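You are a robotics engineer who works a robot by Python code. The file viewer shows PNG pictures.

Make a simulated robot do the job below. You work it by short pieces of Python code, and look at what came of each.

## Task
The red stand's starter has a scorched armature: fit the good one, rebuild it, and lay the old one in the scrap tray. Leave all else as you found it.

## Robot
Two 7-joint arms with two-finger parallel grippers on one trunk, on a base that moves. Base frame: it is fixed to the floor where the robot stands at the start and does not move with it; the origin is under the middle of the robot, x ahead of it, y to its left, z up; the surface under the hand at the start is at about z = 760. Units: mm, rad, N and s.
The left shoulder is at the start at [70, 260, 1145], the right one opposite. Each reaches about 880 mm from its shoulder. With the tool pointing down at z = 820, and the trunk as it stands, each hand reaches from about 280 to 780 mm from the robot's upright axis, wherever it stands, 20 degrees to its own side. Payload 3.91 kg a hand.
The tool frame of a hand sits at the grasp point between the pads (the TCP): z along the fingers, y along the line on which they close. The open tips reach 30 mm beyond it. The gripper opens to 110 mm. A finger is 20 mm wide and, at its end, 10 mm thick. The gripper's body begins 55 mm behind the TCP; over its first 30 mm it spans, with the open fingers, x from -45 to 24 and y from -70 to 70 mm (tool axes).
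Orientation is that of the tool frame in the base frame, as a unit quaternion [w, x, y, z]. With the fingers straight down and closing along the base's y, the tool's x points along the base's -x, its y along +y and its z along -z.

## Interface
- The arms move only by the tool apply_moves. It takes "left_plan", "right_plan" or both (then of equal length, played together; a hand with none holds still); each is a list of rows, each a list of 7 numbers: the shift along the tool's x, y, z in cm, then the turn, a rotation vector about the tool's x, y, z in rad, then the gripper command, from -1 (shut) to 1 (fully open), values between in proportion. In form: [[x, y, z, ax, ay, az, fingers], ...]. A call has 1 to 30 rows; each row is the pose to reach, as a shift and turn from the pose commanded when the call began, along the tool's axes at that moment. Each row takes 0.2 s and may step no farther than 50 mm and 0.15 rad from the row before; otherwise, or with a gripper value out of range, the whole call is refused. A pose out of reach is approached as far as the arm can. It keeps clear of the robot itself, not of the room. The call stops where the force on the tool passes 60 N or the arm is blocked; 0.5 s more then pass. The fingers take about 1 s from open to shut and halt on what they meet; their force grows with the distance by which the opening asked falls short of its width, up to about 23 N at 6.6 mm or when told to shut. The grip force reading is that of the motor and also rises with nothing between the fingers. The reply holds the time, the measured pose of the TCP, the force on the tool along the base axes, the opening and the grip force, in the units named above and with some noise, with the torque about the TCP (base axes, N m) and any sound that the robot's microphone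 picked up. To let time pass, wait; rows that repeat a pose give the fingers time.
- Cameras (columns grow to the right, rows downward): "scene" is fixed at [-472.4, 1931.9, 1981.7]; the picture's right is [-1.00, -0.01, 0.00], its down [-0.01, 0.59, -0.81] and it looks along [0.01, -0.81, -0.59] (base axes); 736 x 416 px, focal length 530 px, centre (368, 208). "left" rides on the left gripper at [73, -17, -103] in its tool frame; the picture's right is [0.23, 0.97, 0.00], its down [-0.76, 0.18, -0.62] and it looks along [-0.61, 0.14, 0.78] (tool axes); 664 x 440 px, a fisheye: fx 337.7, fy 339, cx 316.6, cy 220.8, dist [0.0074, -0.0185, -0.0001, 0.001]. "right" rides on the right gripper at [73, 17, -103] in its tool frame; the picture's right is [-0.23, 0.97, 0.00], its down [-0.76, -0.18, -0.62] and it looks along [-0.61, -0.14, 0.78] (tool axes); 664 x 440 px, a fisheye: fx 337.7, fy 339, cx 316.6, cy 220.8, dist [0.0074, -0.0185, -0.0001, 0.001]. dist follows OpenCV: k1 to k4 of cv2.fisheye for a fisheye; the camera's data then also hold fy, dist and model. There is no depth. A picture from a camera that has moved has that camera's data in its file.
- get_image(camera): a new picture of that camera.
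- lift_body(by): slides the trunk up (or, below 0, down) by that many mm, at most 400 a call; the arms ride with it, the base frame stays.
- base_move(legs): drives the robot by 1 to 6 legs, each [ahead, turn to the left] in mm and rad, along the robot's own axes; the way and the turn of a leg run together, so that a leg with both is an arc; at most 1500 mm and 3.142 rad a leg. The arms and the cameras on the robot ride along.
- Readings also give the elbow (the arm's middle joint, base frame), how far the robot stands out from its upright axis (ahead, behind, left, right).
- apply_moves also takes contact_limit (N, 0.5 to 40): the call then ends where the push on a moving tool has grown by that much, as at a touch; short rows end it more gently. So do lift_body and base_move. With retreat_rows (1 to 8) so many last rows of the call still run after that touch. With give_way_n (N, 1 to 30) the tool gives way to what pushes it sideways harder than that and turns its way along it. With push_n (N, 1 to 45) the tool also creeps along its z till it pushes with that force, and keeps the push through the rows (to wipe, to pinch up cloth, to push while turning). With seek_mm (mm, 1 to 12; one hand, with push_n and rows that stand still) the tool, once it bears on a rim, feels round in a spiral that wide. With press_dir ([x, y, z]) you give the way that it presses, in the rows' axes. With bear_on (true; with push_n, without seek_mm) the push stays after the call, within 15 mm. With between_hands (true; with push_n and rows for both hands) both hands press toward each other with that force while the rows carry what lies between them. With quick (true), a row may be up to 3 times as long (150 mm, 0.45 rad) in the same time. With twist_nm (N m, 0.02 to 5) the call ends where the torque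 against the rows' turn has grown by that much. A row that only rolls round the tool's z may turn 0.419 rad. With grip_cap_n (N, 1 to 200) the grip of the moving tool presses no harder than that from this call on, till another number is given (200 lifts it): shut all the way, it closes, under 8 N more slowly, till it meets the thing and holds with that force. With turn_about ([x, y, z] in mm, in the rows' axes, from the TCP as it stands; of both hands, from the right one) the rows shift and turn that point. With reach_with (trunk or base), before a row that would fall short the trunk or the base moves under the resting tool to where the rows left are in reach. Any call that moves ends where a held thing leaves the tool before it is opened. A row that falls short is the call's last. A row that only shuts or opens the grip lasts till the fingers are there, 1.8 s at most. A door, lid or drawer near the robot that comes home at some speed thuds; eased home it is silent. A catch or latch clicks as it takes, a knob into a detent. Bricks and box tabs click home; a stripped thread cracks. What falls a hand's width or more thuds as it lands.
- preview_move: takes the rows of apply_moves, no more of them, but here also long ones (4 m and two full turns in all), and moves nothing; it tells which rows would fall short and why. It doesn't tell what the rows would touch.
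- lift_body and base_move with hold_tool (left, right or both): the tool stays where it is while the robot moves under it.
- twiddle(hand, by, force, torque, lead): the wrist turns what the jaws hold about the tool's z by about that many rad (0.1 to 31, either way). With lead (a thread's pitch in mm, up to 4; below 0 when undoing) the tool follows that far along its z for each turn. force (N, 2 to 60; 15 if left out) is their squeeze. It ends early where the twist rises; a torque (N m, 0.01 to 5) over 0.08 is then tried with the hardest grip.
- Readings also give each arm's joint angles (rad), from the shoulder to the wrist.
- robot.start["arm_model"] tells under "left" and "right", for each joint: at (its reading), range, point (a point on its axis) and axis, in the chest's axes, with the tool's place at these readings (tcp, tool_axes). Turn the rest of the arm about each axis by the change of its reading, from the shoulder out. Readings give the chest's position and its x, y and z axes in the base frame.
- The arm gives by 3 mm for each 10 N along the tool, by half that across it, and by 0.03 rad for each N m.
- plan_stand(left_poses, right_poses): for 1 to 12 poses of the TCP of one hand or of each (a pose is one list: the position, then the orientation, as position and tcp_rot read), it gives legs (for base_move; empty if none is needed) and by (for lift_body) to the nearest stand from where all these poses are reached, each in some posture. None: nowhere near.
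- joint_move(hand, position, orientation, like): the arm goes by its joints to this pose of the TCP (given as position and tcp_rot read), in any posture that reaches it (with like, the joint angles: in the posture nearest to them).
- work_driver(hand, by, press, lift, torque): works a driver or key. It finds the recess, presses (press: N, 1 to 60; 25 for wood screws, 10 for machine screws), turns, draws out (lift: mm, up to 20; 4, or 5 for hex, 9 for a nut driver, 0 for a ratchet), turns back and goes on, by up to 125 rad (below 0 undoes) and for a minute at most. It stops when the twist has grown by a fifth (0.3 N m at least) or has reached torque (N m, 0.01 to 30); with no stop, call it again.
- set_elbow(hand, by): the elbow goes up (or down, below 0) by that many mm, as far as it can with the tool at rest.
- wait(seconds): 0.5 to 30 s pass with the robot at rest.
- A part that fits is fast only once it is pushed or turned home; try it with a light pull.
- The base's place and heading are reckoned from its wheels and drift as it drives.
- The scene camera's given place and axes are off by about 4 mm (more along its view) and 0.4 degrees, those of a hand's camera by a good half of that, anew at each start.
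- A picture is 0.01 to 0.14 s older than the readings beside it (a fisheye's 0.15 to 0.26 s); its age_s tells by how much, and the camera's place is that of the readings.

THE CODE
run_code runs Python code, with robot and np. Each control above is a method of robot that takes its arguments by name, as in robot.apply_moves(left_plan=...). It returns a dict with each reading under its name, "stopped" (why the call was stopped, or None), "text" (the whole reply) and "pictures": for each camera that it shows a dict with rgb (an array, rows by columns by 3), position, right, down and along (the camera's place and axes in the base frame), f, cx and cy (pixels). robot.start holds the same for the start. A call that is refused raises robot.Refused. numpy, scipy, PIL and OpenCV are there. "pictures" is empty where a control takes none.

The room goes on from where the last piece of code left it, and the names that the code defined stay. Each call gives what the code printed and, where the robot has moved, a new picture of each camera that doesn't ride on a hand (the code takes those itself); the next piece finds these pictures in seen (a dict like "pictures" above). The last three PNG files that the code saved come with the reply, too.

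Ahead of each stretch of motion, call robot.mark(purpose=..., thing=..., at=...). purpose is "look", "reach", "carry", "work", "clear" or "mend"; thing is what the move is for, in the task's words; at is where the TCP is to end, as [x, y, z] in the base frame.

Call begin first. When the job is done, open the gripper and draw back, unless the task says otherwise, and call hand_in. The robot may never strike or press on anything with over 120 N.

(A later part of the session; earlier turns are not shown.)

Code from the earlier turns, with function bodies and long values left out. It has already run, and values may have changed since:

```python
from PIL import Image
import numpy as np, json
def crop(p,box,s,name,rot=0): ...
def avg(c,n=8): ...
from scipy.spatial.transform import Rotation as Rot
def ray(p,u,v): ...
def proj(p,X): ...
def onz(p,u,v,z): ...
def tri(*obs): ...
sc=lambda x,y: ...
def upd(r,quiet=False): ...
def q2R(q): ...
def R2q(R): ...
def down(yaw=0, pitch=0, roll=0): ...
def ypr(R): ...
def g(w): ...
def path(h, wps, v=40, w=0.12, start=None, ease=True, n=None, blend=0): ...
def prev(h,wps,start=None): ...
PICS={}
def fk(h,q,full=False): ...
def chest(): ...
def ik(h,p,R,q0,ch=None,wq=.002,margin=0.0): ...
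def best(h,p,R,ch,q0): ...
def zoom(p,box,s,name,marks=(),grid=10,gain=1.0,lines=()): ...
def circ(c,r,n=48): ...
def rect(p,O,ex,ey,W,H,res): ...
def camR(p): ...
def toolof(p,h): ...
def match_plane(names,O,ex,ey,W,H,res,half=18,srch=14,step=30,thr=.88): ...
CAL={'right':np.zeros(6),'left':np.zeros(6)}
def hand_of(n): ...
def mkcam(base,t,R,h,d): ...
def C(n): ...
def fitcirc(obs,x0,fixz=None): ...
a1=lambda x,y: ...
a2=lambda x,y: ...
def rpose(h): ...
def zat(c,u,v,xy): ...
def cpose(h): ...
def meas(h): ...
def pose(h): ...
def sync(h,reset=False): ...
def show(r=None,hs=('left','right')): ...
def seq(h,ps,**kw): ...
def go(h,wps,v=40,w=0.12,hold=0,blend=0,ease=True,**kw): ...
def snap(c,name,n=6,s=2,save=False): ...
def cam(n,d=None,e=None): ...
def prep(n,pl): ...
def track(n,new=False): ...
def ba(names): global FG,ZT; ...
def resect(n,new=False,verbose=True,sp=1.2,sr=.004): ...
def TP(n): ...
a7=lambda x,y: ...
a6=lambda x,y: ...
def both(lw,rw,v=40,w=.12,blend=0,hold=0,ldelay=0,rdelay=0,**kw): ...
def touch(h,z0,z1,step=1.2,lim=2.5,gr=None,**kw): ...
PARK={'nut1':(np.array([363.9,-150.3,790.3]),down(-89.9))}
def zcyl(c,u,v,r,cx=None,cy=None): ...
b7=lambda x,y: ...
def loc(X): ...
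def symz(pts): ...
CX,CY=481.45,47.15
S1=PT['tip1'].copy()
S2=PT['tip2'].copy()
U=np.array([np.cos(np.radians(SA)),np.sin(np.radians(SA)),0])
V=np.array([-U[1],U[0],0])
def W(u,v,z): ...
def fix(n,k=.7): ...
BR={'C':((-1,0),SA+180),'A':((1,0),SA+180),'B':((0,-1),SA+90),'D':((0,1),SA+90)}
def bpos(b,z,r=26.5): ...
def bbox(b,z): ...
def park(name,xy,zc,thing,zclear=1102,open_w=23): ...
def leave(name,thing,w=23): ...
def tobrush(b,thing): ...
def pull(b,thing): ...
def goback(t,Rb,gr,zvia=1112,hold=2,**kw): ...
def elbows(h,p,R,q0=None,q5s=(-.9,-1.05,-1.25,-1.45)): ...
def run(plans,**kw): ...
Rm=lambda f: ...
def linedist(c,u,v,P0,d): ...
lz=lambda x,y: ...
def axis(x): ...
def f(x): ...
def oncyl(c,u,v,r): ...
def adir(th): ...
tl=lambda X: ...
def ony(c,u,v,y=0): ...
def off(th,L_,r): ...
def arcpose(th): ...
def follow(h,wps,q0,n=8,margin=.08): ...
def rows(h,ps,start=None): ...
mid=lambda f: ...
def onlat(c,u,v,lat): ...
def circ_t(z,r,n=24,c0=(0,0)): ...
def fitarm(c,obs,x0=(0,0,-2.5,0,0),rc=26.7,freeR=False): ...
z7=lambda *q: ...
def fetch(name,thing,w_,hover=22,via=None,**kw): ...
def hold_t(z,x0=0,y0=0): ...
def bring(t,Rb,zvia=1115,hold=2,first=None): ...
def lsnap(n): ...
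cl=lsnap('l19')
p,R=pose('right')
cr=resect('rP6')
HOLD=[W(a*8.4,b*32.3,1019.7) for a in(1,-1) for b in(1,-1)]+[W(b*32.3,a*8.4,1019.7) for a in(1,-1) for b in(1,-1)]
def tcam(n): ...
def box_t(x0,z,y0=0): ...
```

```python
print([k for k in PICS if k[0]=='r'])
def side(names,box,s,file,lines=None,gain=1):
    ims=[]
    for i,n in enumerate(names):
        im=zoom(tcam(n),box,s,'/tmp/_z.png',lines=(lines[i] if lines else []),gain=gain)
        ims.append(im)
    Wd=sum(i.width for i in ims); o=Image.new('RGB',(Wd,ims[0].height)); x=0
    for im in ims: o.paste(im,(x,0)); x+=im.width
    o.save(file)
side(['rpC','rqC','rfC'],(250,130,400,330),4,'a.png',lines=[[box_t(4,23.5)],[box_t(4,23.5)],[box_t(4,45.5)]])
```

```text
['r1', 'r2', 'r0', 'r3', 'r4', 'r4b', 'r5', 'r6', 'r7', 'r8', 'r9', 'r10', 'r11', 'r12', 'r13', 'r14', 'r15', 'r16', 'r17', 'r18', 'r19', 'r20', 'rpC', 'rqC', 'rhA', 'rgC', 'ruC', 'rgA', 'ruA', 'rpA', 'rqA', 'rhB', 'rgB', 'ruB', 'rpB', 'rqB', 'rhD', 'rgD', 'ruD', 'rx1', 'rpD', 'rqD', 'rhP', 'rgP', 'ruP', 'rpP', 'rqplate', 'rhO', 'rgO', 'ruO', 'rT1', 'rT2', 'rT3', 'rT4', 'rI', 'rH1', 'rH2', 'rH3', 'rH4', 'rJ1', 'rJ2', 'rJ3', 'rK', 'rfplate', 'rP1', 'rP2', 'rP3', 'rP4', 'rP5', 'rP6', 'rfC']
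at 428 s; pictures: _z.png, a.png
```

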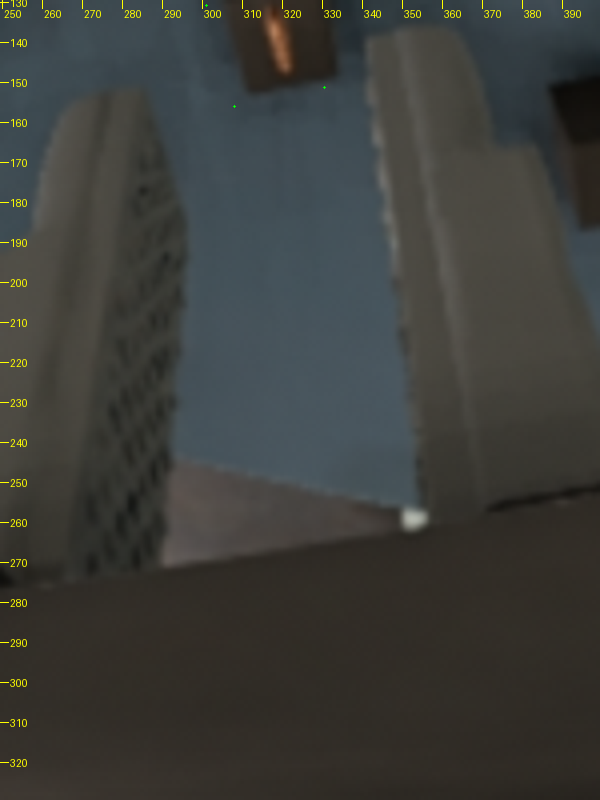

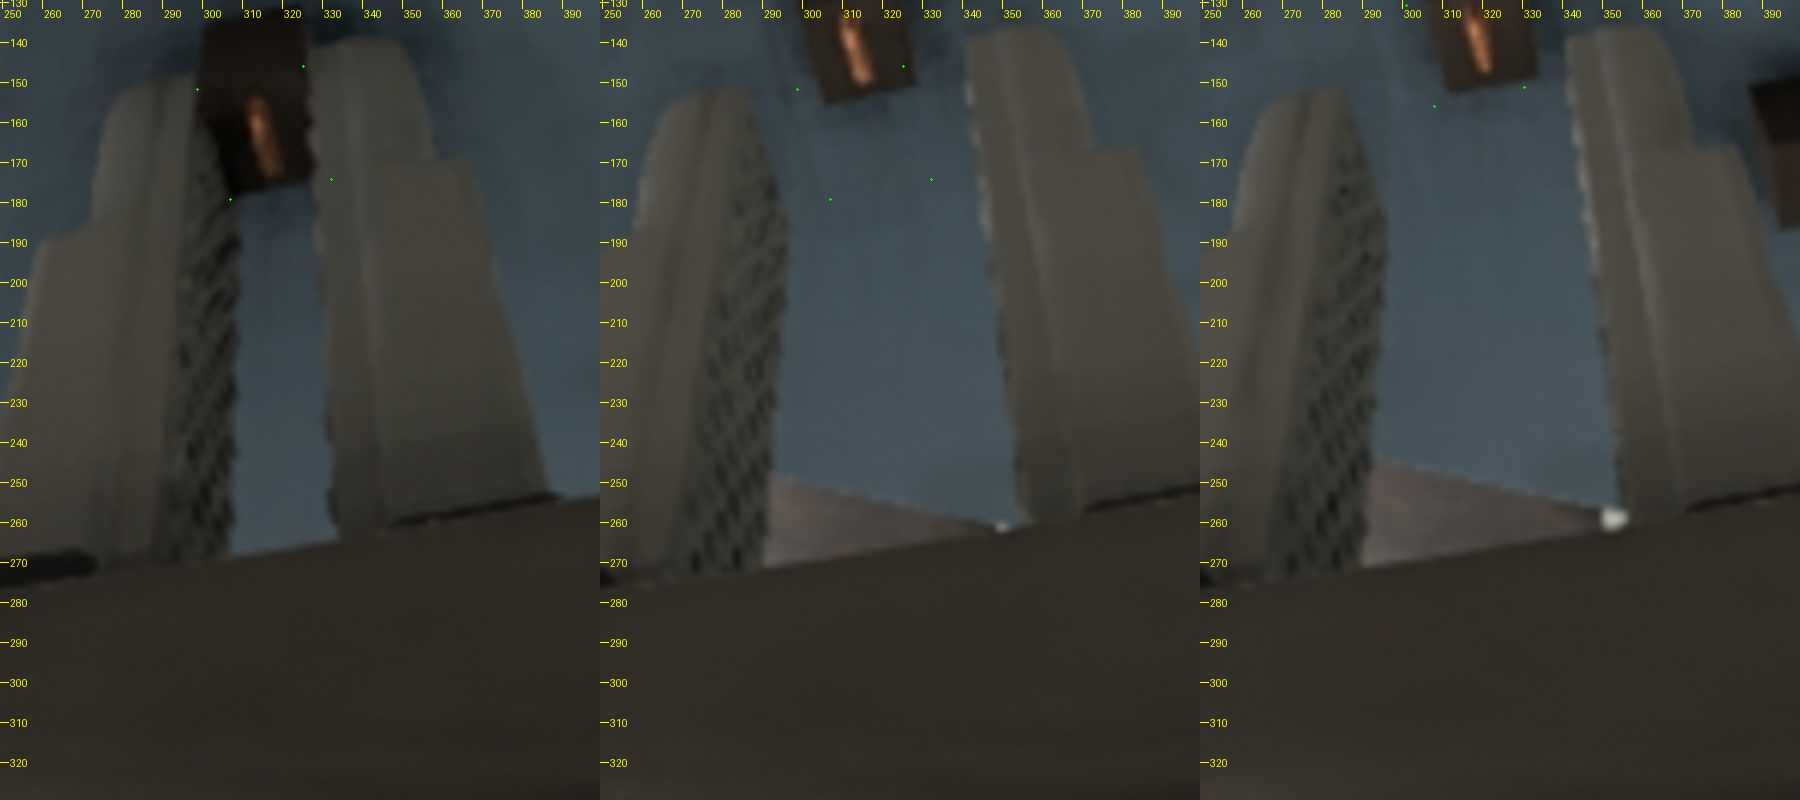

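```python
def pick(name,dy=0,dx=0,dz=0,w_=23):
    p,R=pose('right'); t=p+R.apply([dx,dy,0]); zt=PARK[name][0][2]+dz
    ps=[((t[0],t[1],z),R,g(w_)) for z in np.linspace(p[2],zt,6)[1:]]
    r=seq('right',ps,contact_limit=4,adapt=False,quiet=True)
    if r['stopped']: show(r); return False
    p,R=pose('right'); r=seq('right',[(p,R,-1)]*2,adapt=False,quiet=True)
    show(r,('right',)); snap('right','rk'+name); return True
pick('C',dy=1.9,dz=-0.6)
side(['rgC','rpC','rkC'],(270,100,370,220),6,'a.png',lines=[[box_t(4,23.5)]]*3,gain=1.5)
```

```text
t 430.2 stopped: None
r cmd [ 371.   -206.82  800.26] [-155.83   -0.04   -0.04] meas [ 370.82 -208.33  802.44] [-155.69   -0.1    -0.16] F [-0.1, -0.05, 0.1] T [0.01, -0.01, 0.02] w 11.0 gf 23.5 q [1.449, 0.464, -2.194, 2.077, -1.002, -0.41, -0.468]
  | right joints allow a turn about the tool's z of: [3.491, -2.618]
  | stops so far: 1
at 430 s; pictures: scene, _z.png, a.png
```

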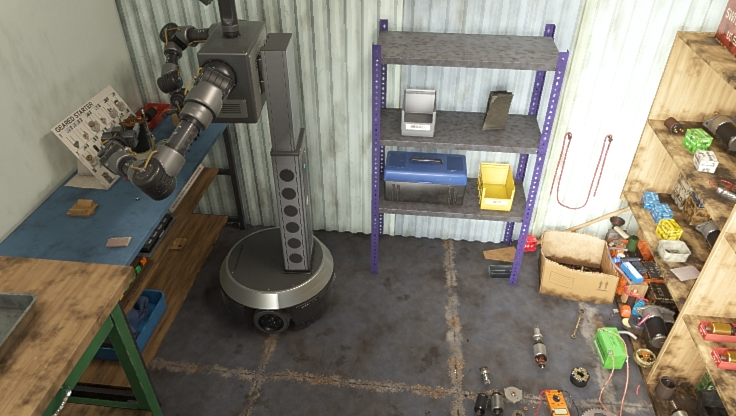

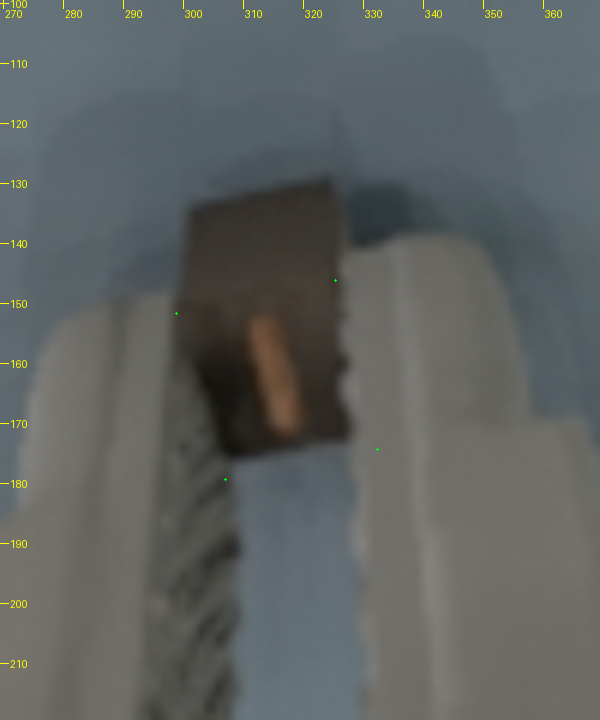

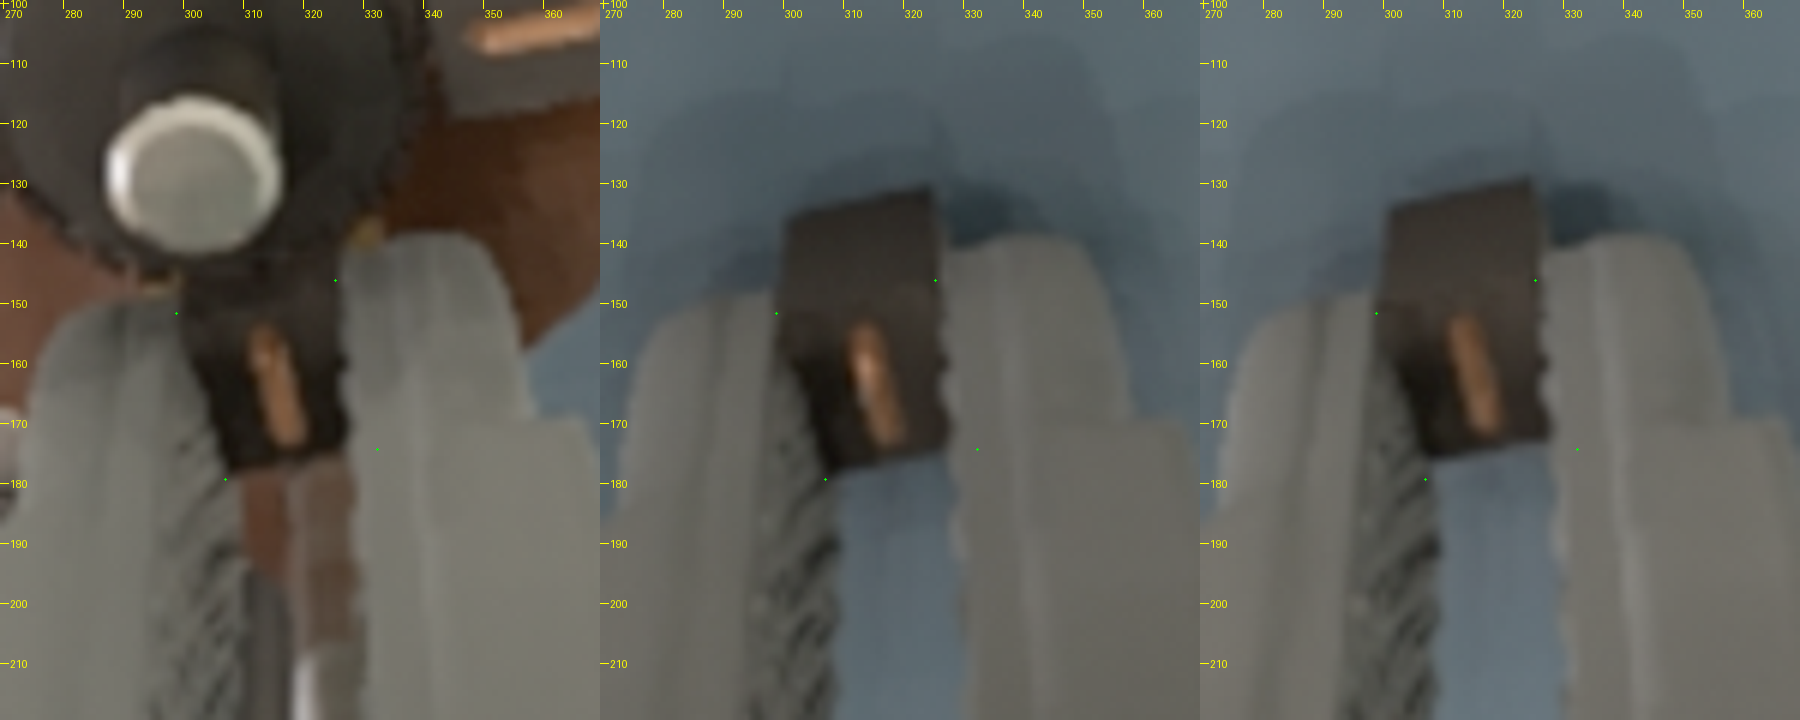

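```python
b='C'; Rb=down(BR[b][1])
robot.mark(purpose='carry',thing='brush, into its holder',at=list(bpos(b,1052)))
r=bring(bpos(b,1073,27.3),Rb)
snap('right','rC1'); c=resect('rC1'); print(loc(TP('rC1')[0]), 'ref', loc(TP('ruC')[0]), ypr(TP('ruC')[1]))
side(['ruC','rC1'],(250,70,390,220),6,'a.png',gain=1.4)
cl=lsnap('lC1'); zoom(cl,(240,20,410,160),7,'b.png',gain=1.2)
```

```text
t 434.0 stopped: None
r cmd [ 456.4    35.96 1073.16] [-155.84    0.03   -0.02] meas [ 455.98   35.9  1073.66] [-155.83    0.13   -0.08] F [-0.01, -0.1, -0.19] T [-0.03, -0.01, -0.01] w 11.0 gf 22.9 q [2.019, -0.096, -1.873, 1.679, -1.176, 0.41, -0.206]
  | right joints allow a turn about the tool's z of: [3.142, -2.967]
  | stops so far: 1
rC1 marks {'sheet': 7, 'table': 39} rms 0.26 tcp [ 456.52   36.44 1073.67] [-155.84    0.04   -0.17] sd [0.55 0.43 0.21] minus cmd [0.12 0.48 0.5 ]
[ -27.13    0.43 1073.67] ref [ -26.28    0.   1071.1 ] [-155.92    0.02    0.35]
at 434 s; pictures: scene, _z.png, a.png, b.png
```

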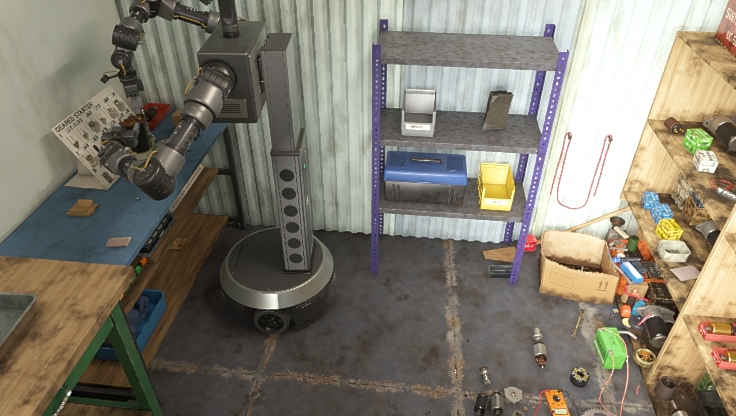

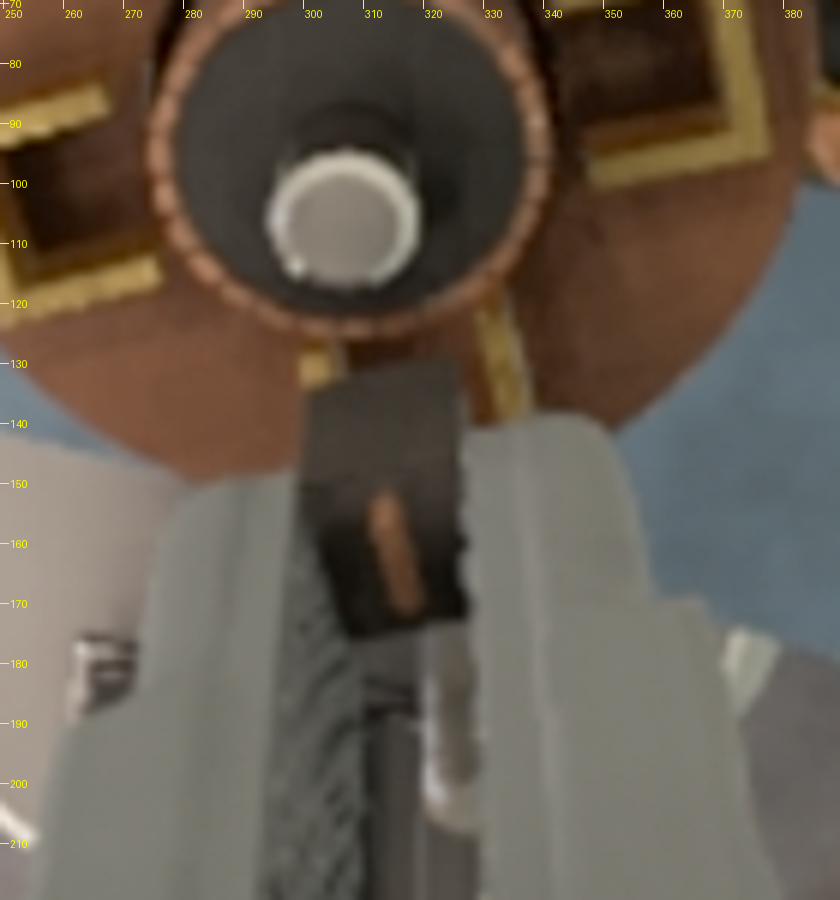

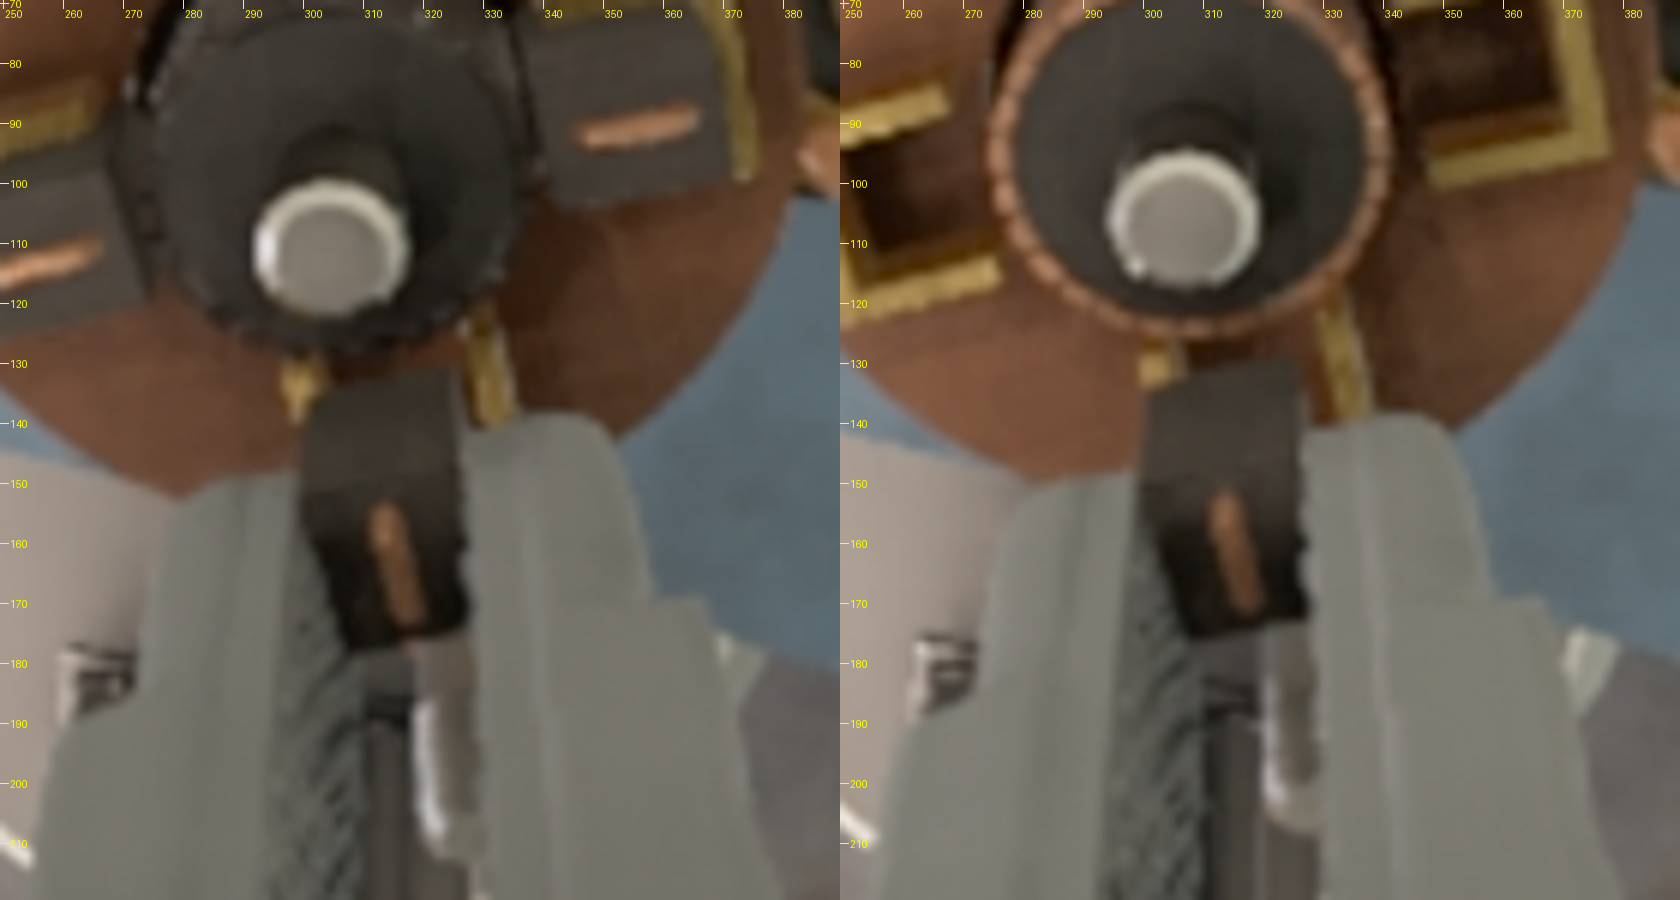

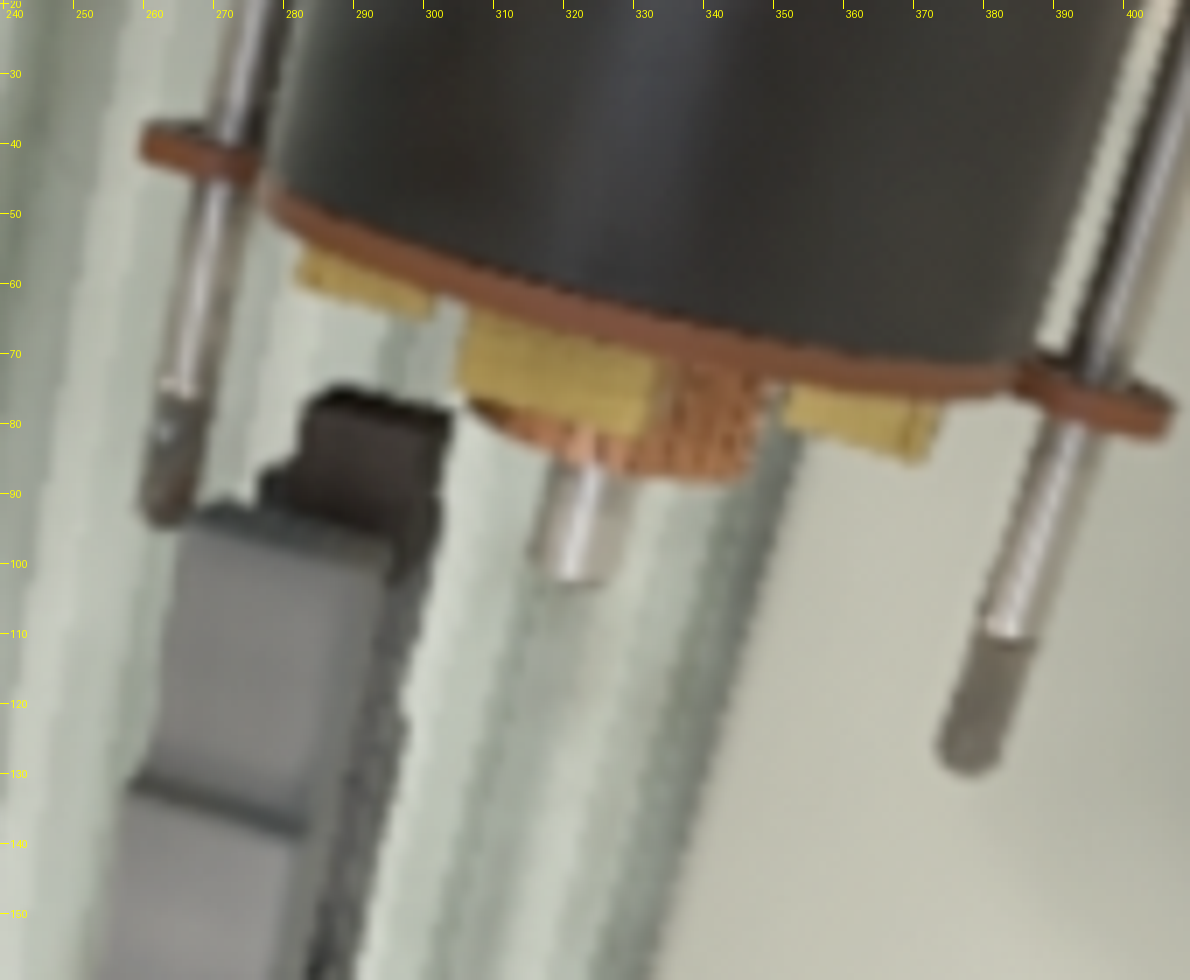

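```python
def lower(du,dv,zend,lim=3,step=2.0,fine=1061,fstep=1.3,gr=None):
    p,R=pose('right'); t=p+du*np.r_[U[:2],0]+dv*np.r_[V[:2],0]
    zs=[p[2]-.7]; 
    while zs[-1]>zend+1e-6: zs.append(max(zend,zs[-1]-(step if zs[-1]>fine else fstep)))
    zs+=[zend]
    r=seq('right',[((t[0],t[1],z),R,gr) for z in zs],contact_limit=lim,adapt=False,quiet=True)
    show(r,('right',)); return r
r=lower(-.6,-.8,1049.5)
snap('right','rC2'); c=resect('rC2'); print(loc(TP('rC2')[0]), 'ref', loc(TP('rgC')[0]))
side(['rgC','rC2'],(250,70,390,220),6,'a.png',gain=1.4)
cl=lsnap('lC2'); zoom(cl,(240,20,410,160),7,'b.png',gain=1.2)
```

```text
t 437.4 stopped: stopped in row 15 (right hand): the force on the tool changed by as much as was asked; the commanded pose now lies on the row's line, as far along as the tool got
r cmd [ 456.81   36.43 1054.02] [-155.85    0.14   -0.15] meas [ 456.81   36.43 1054.02] [-155.85    0.14   -0.15] F [-1.1, 0.2, 0.7] T [-0.01, -0.01, 0.01] w 11.0 gf 23.1 q [1.979, -0.101, -1.892, 1.681, -1.162, 0.368, -0.202]
  | right joints allow a turn about the tool's z of: [3.142, -2.967]
  | stops so far: 1
  | stopped in row 15 (right hand): the force on the tool changed by as much as was asked; the commanded pose now lies on the row's line, as far along as the tool got
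rC2 marks {'sheet': 7, 'table': 36} rms 0.26 tcp [ 456.93   35.79 1053.37] [-155.87    0.07   -0.17] sd [0.54 0.43 0.2 ] minus cmd [ 0.12 -0.64 -0.66]
[ -27.02   -0.34 1053.37] ref [ -26.71   -0.16 1051.81]
at 437 s; pictures: scene, _z.png, a.png, b.png
```

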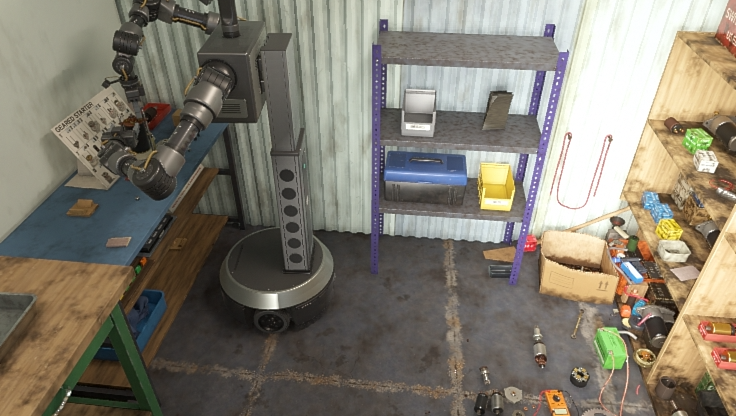

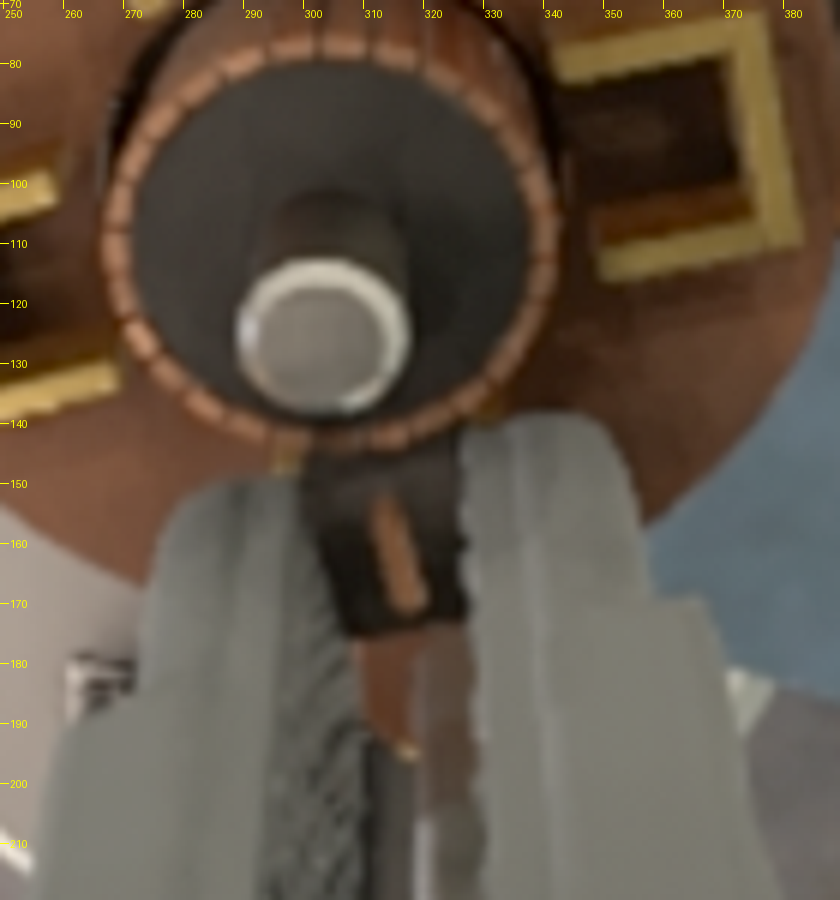

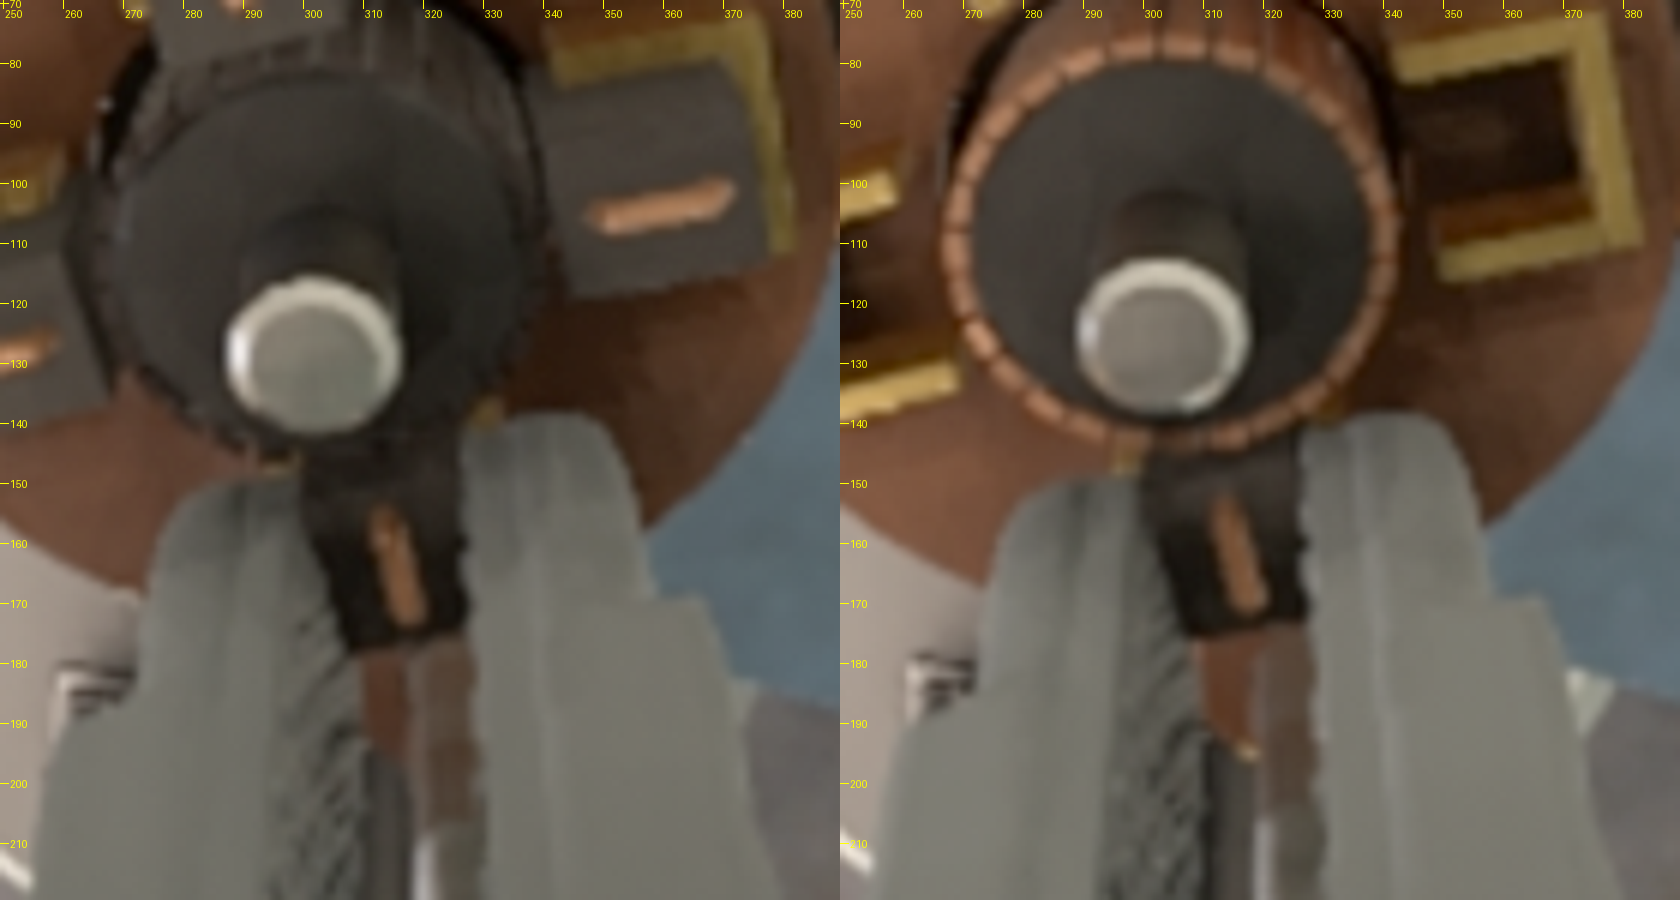

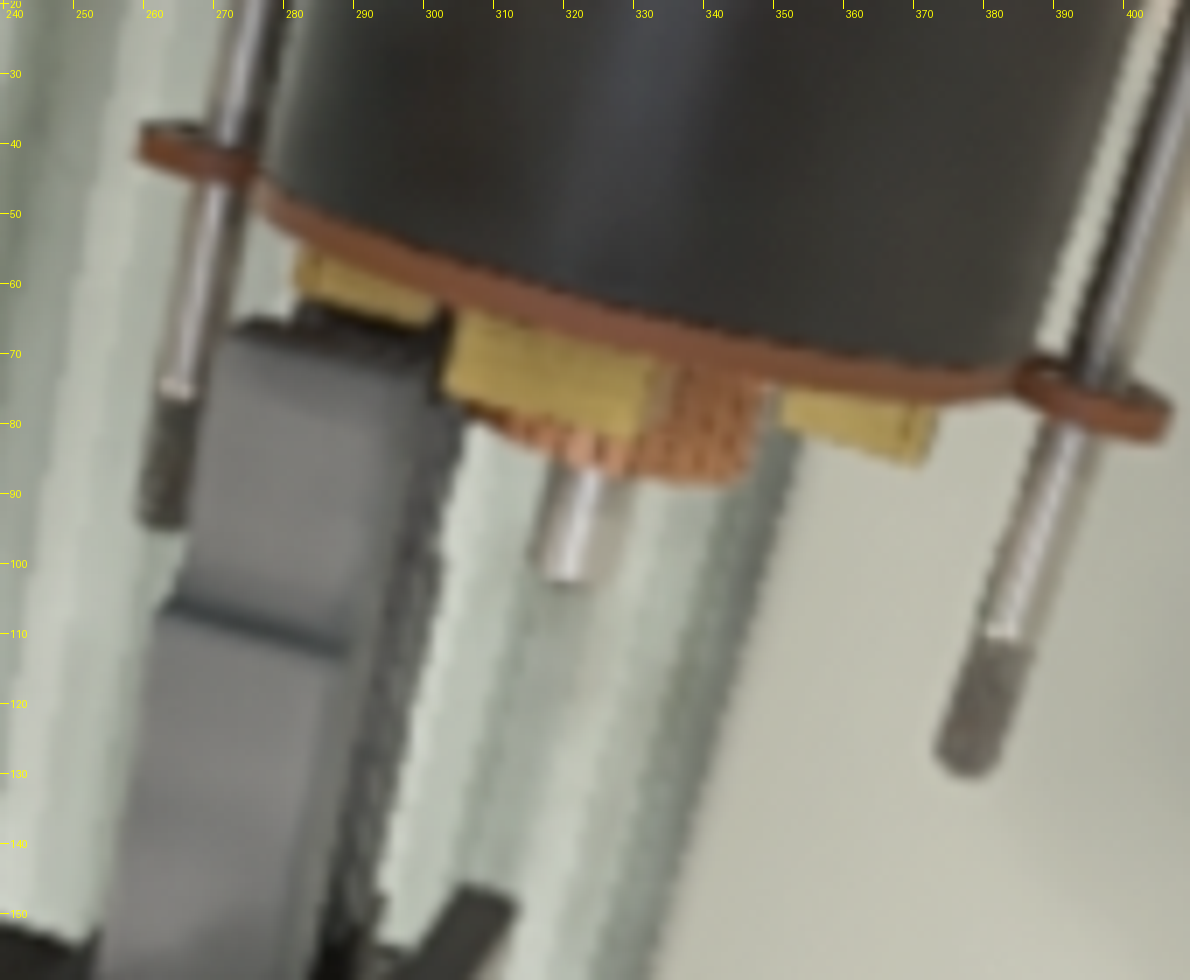

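```python
p,R=pose('right'); robot.mark(purpose='work',thing='brush, pressed home in its holder',at=list(p-[0,0,1.5]))
r=seq('right',[(p-[0,0,z],R,None) for z in(1,2,3,3,3)],adapt=False)
snap('right','rC3'); c=resect('rC3'); print(loc(TP('rC3')[0]))
side(['rC2','rC3'],(250,70,390,220),6,'a.png',gain=1.4)
```

```text
t 438.5 stopped: None
r cmd [ 456.81   36.43 1051.02] [-155.85    0.14   -0.15] meas [ 456.89   36.01 1053.71] [-155.78   -0.07   -0.17] F [0.18, 0.64, 7.21] T [0.02, -0.04, 0.03] w 11.0 gf 22.5 q [1.977, -0.098, -1.89, 1.682, -1.161, 0.363, -0.202]
  | right joints allow a turn about the tool's z of: [3.142, -2.967]
  | stops so far: 1
rC3 marks {'sheet': 8, 'table': 39} rms 0.32 tcp [ 456.83   35.87 1053.25] [-155.87   -0.14   -0.25] sd [0.51 0.39 0.19] minus cmd [ 0.02 -0.56  2.23]
[ -27.08   -0.22 1053.25]
at 439 s; pictures: scene, _z.png, a.png
```

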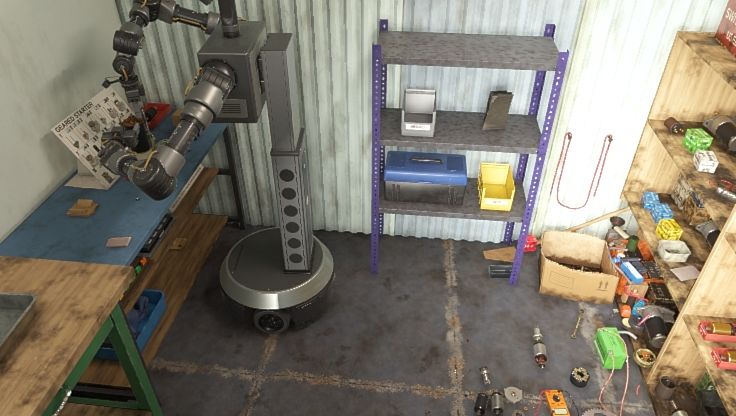

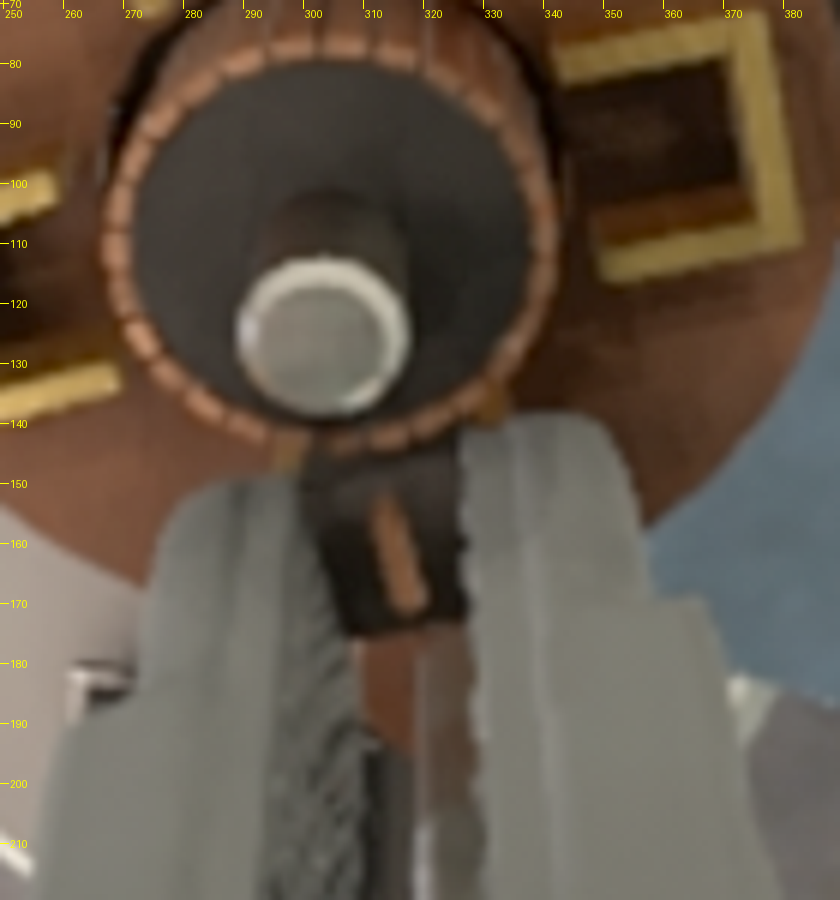

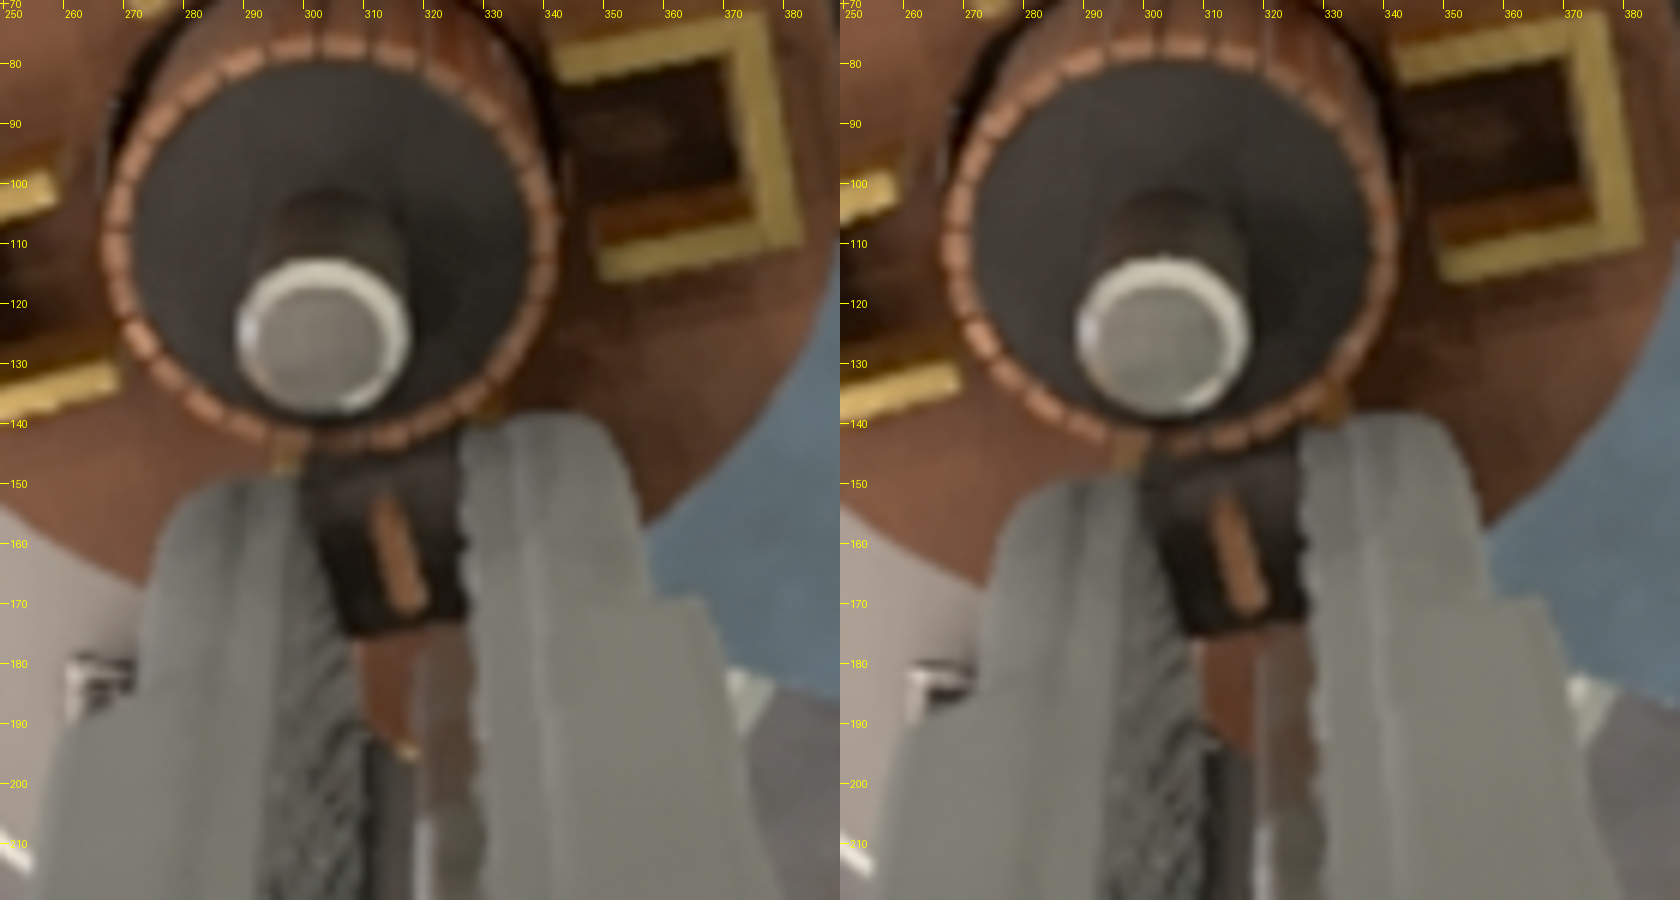

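```python
def letgo(thing,up=2.2,w=23):
    p,R=pose('right'); p=p+[0,0,up]; robot.mark(purpose='clear',thing=thing,at=list(p+[0,0,22]))
    seq('right',[(p,R,-1),(p,R,g(w)),(p,R,g(w)),(p+[0,0,6],R,g(w)),(p+[0,0,22],R,g(w))],quiet=True,adapt=False)
print(elbows('right',PARK['A'][0]+[0,0,22],down(-155.8))[1][1])
letgo('brush')
fetch('A','second brush',23)
side(['rpA','rfA'],(270,90,370,210),6,'a.png',lines=[[box_t(-4,23.5)],[box_t(-4,45.5)]],gain=1.5)
cl=lsnap('lC4'); zoom(cl,(240,20,410,160),7,'b.png',gain=1.2)
```

```text
[ 390.12 -457.3  1201.99]
t 443.8 stopped: None
r cmd [ 365.31 -252.31  822.07] [-155.78    0.09    0.13] meas [ 365.46 -253.04  821.5 ] [-155.74    0.17    0.25] F [0.2, -0.02, -0.06] T [0.02, -0.03, 0.01] w 23.0 gf 0.0 q [1.468, 0.616, -2.161, 2.15, -1.052, -0.412, -0.543]
  | right joints allow a turn about the tool's z of: [3.491, -2.443]
  | stops so far: 1
elbow [390.6, -460.0, 1198.4]
at 444 s; pictures: scene, _z.png, a.png, b.png
```

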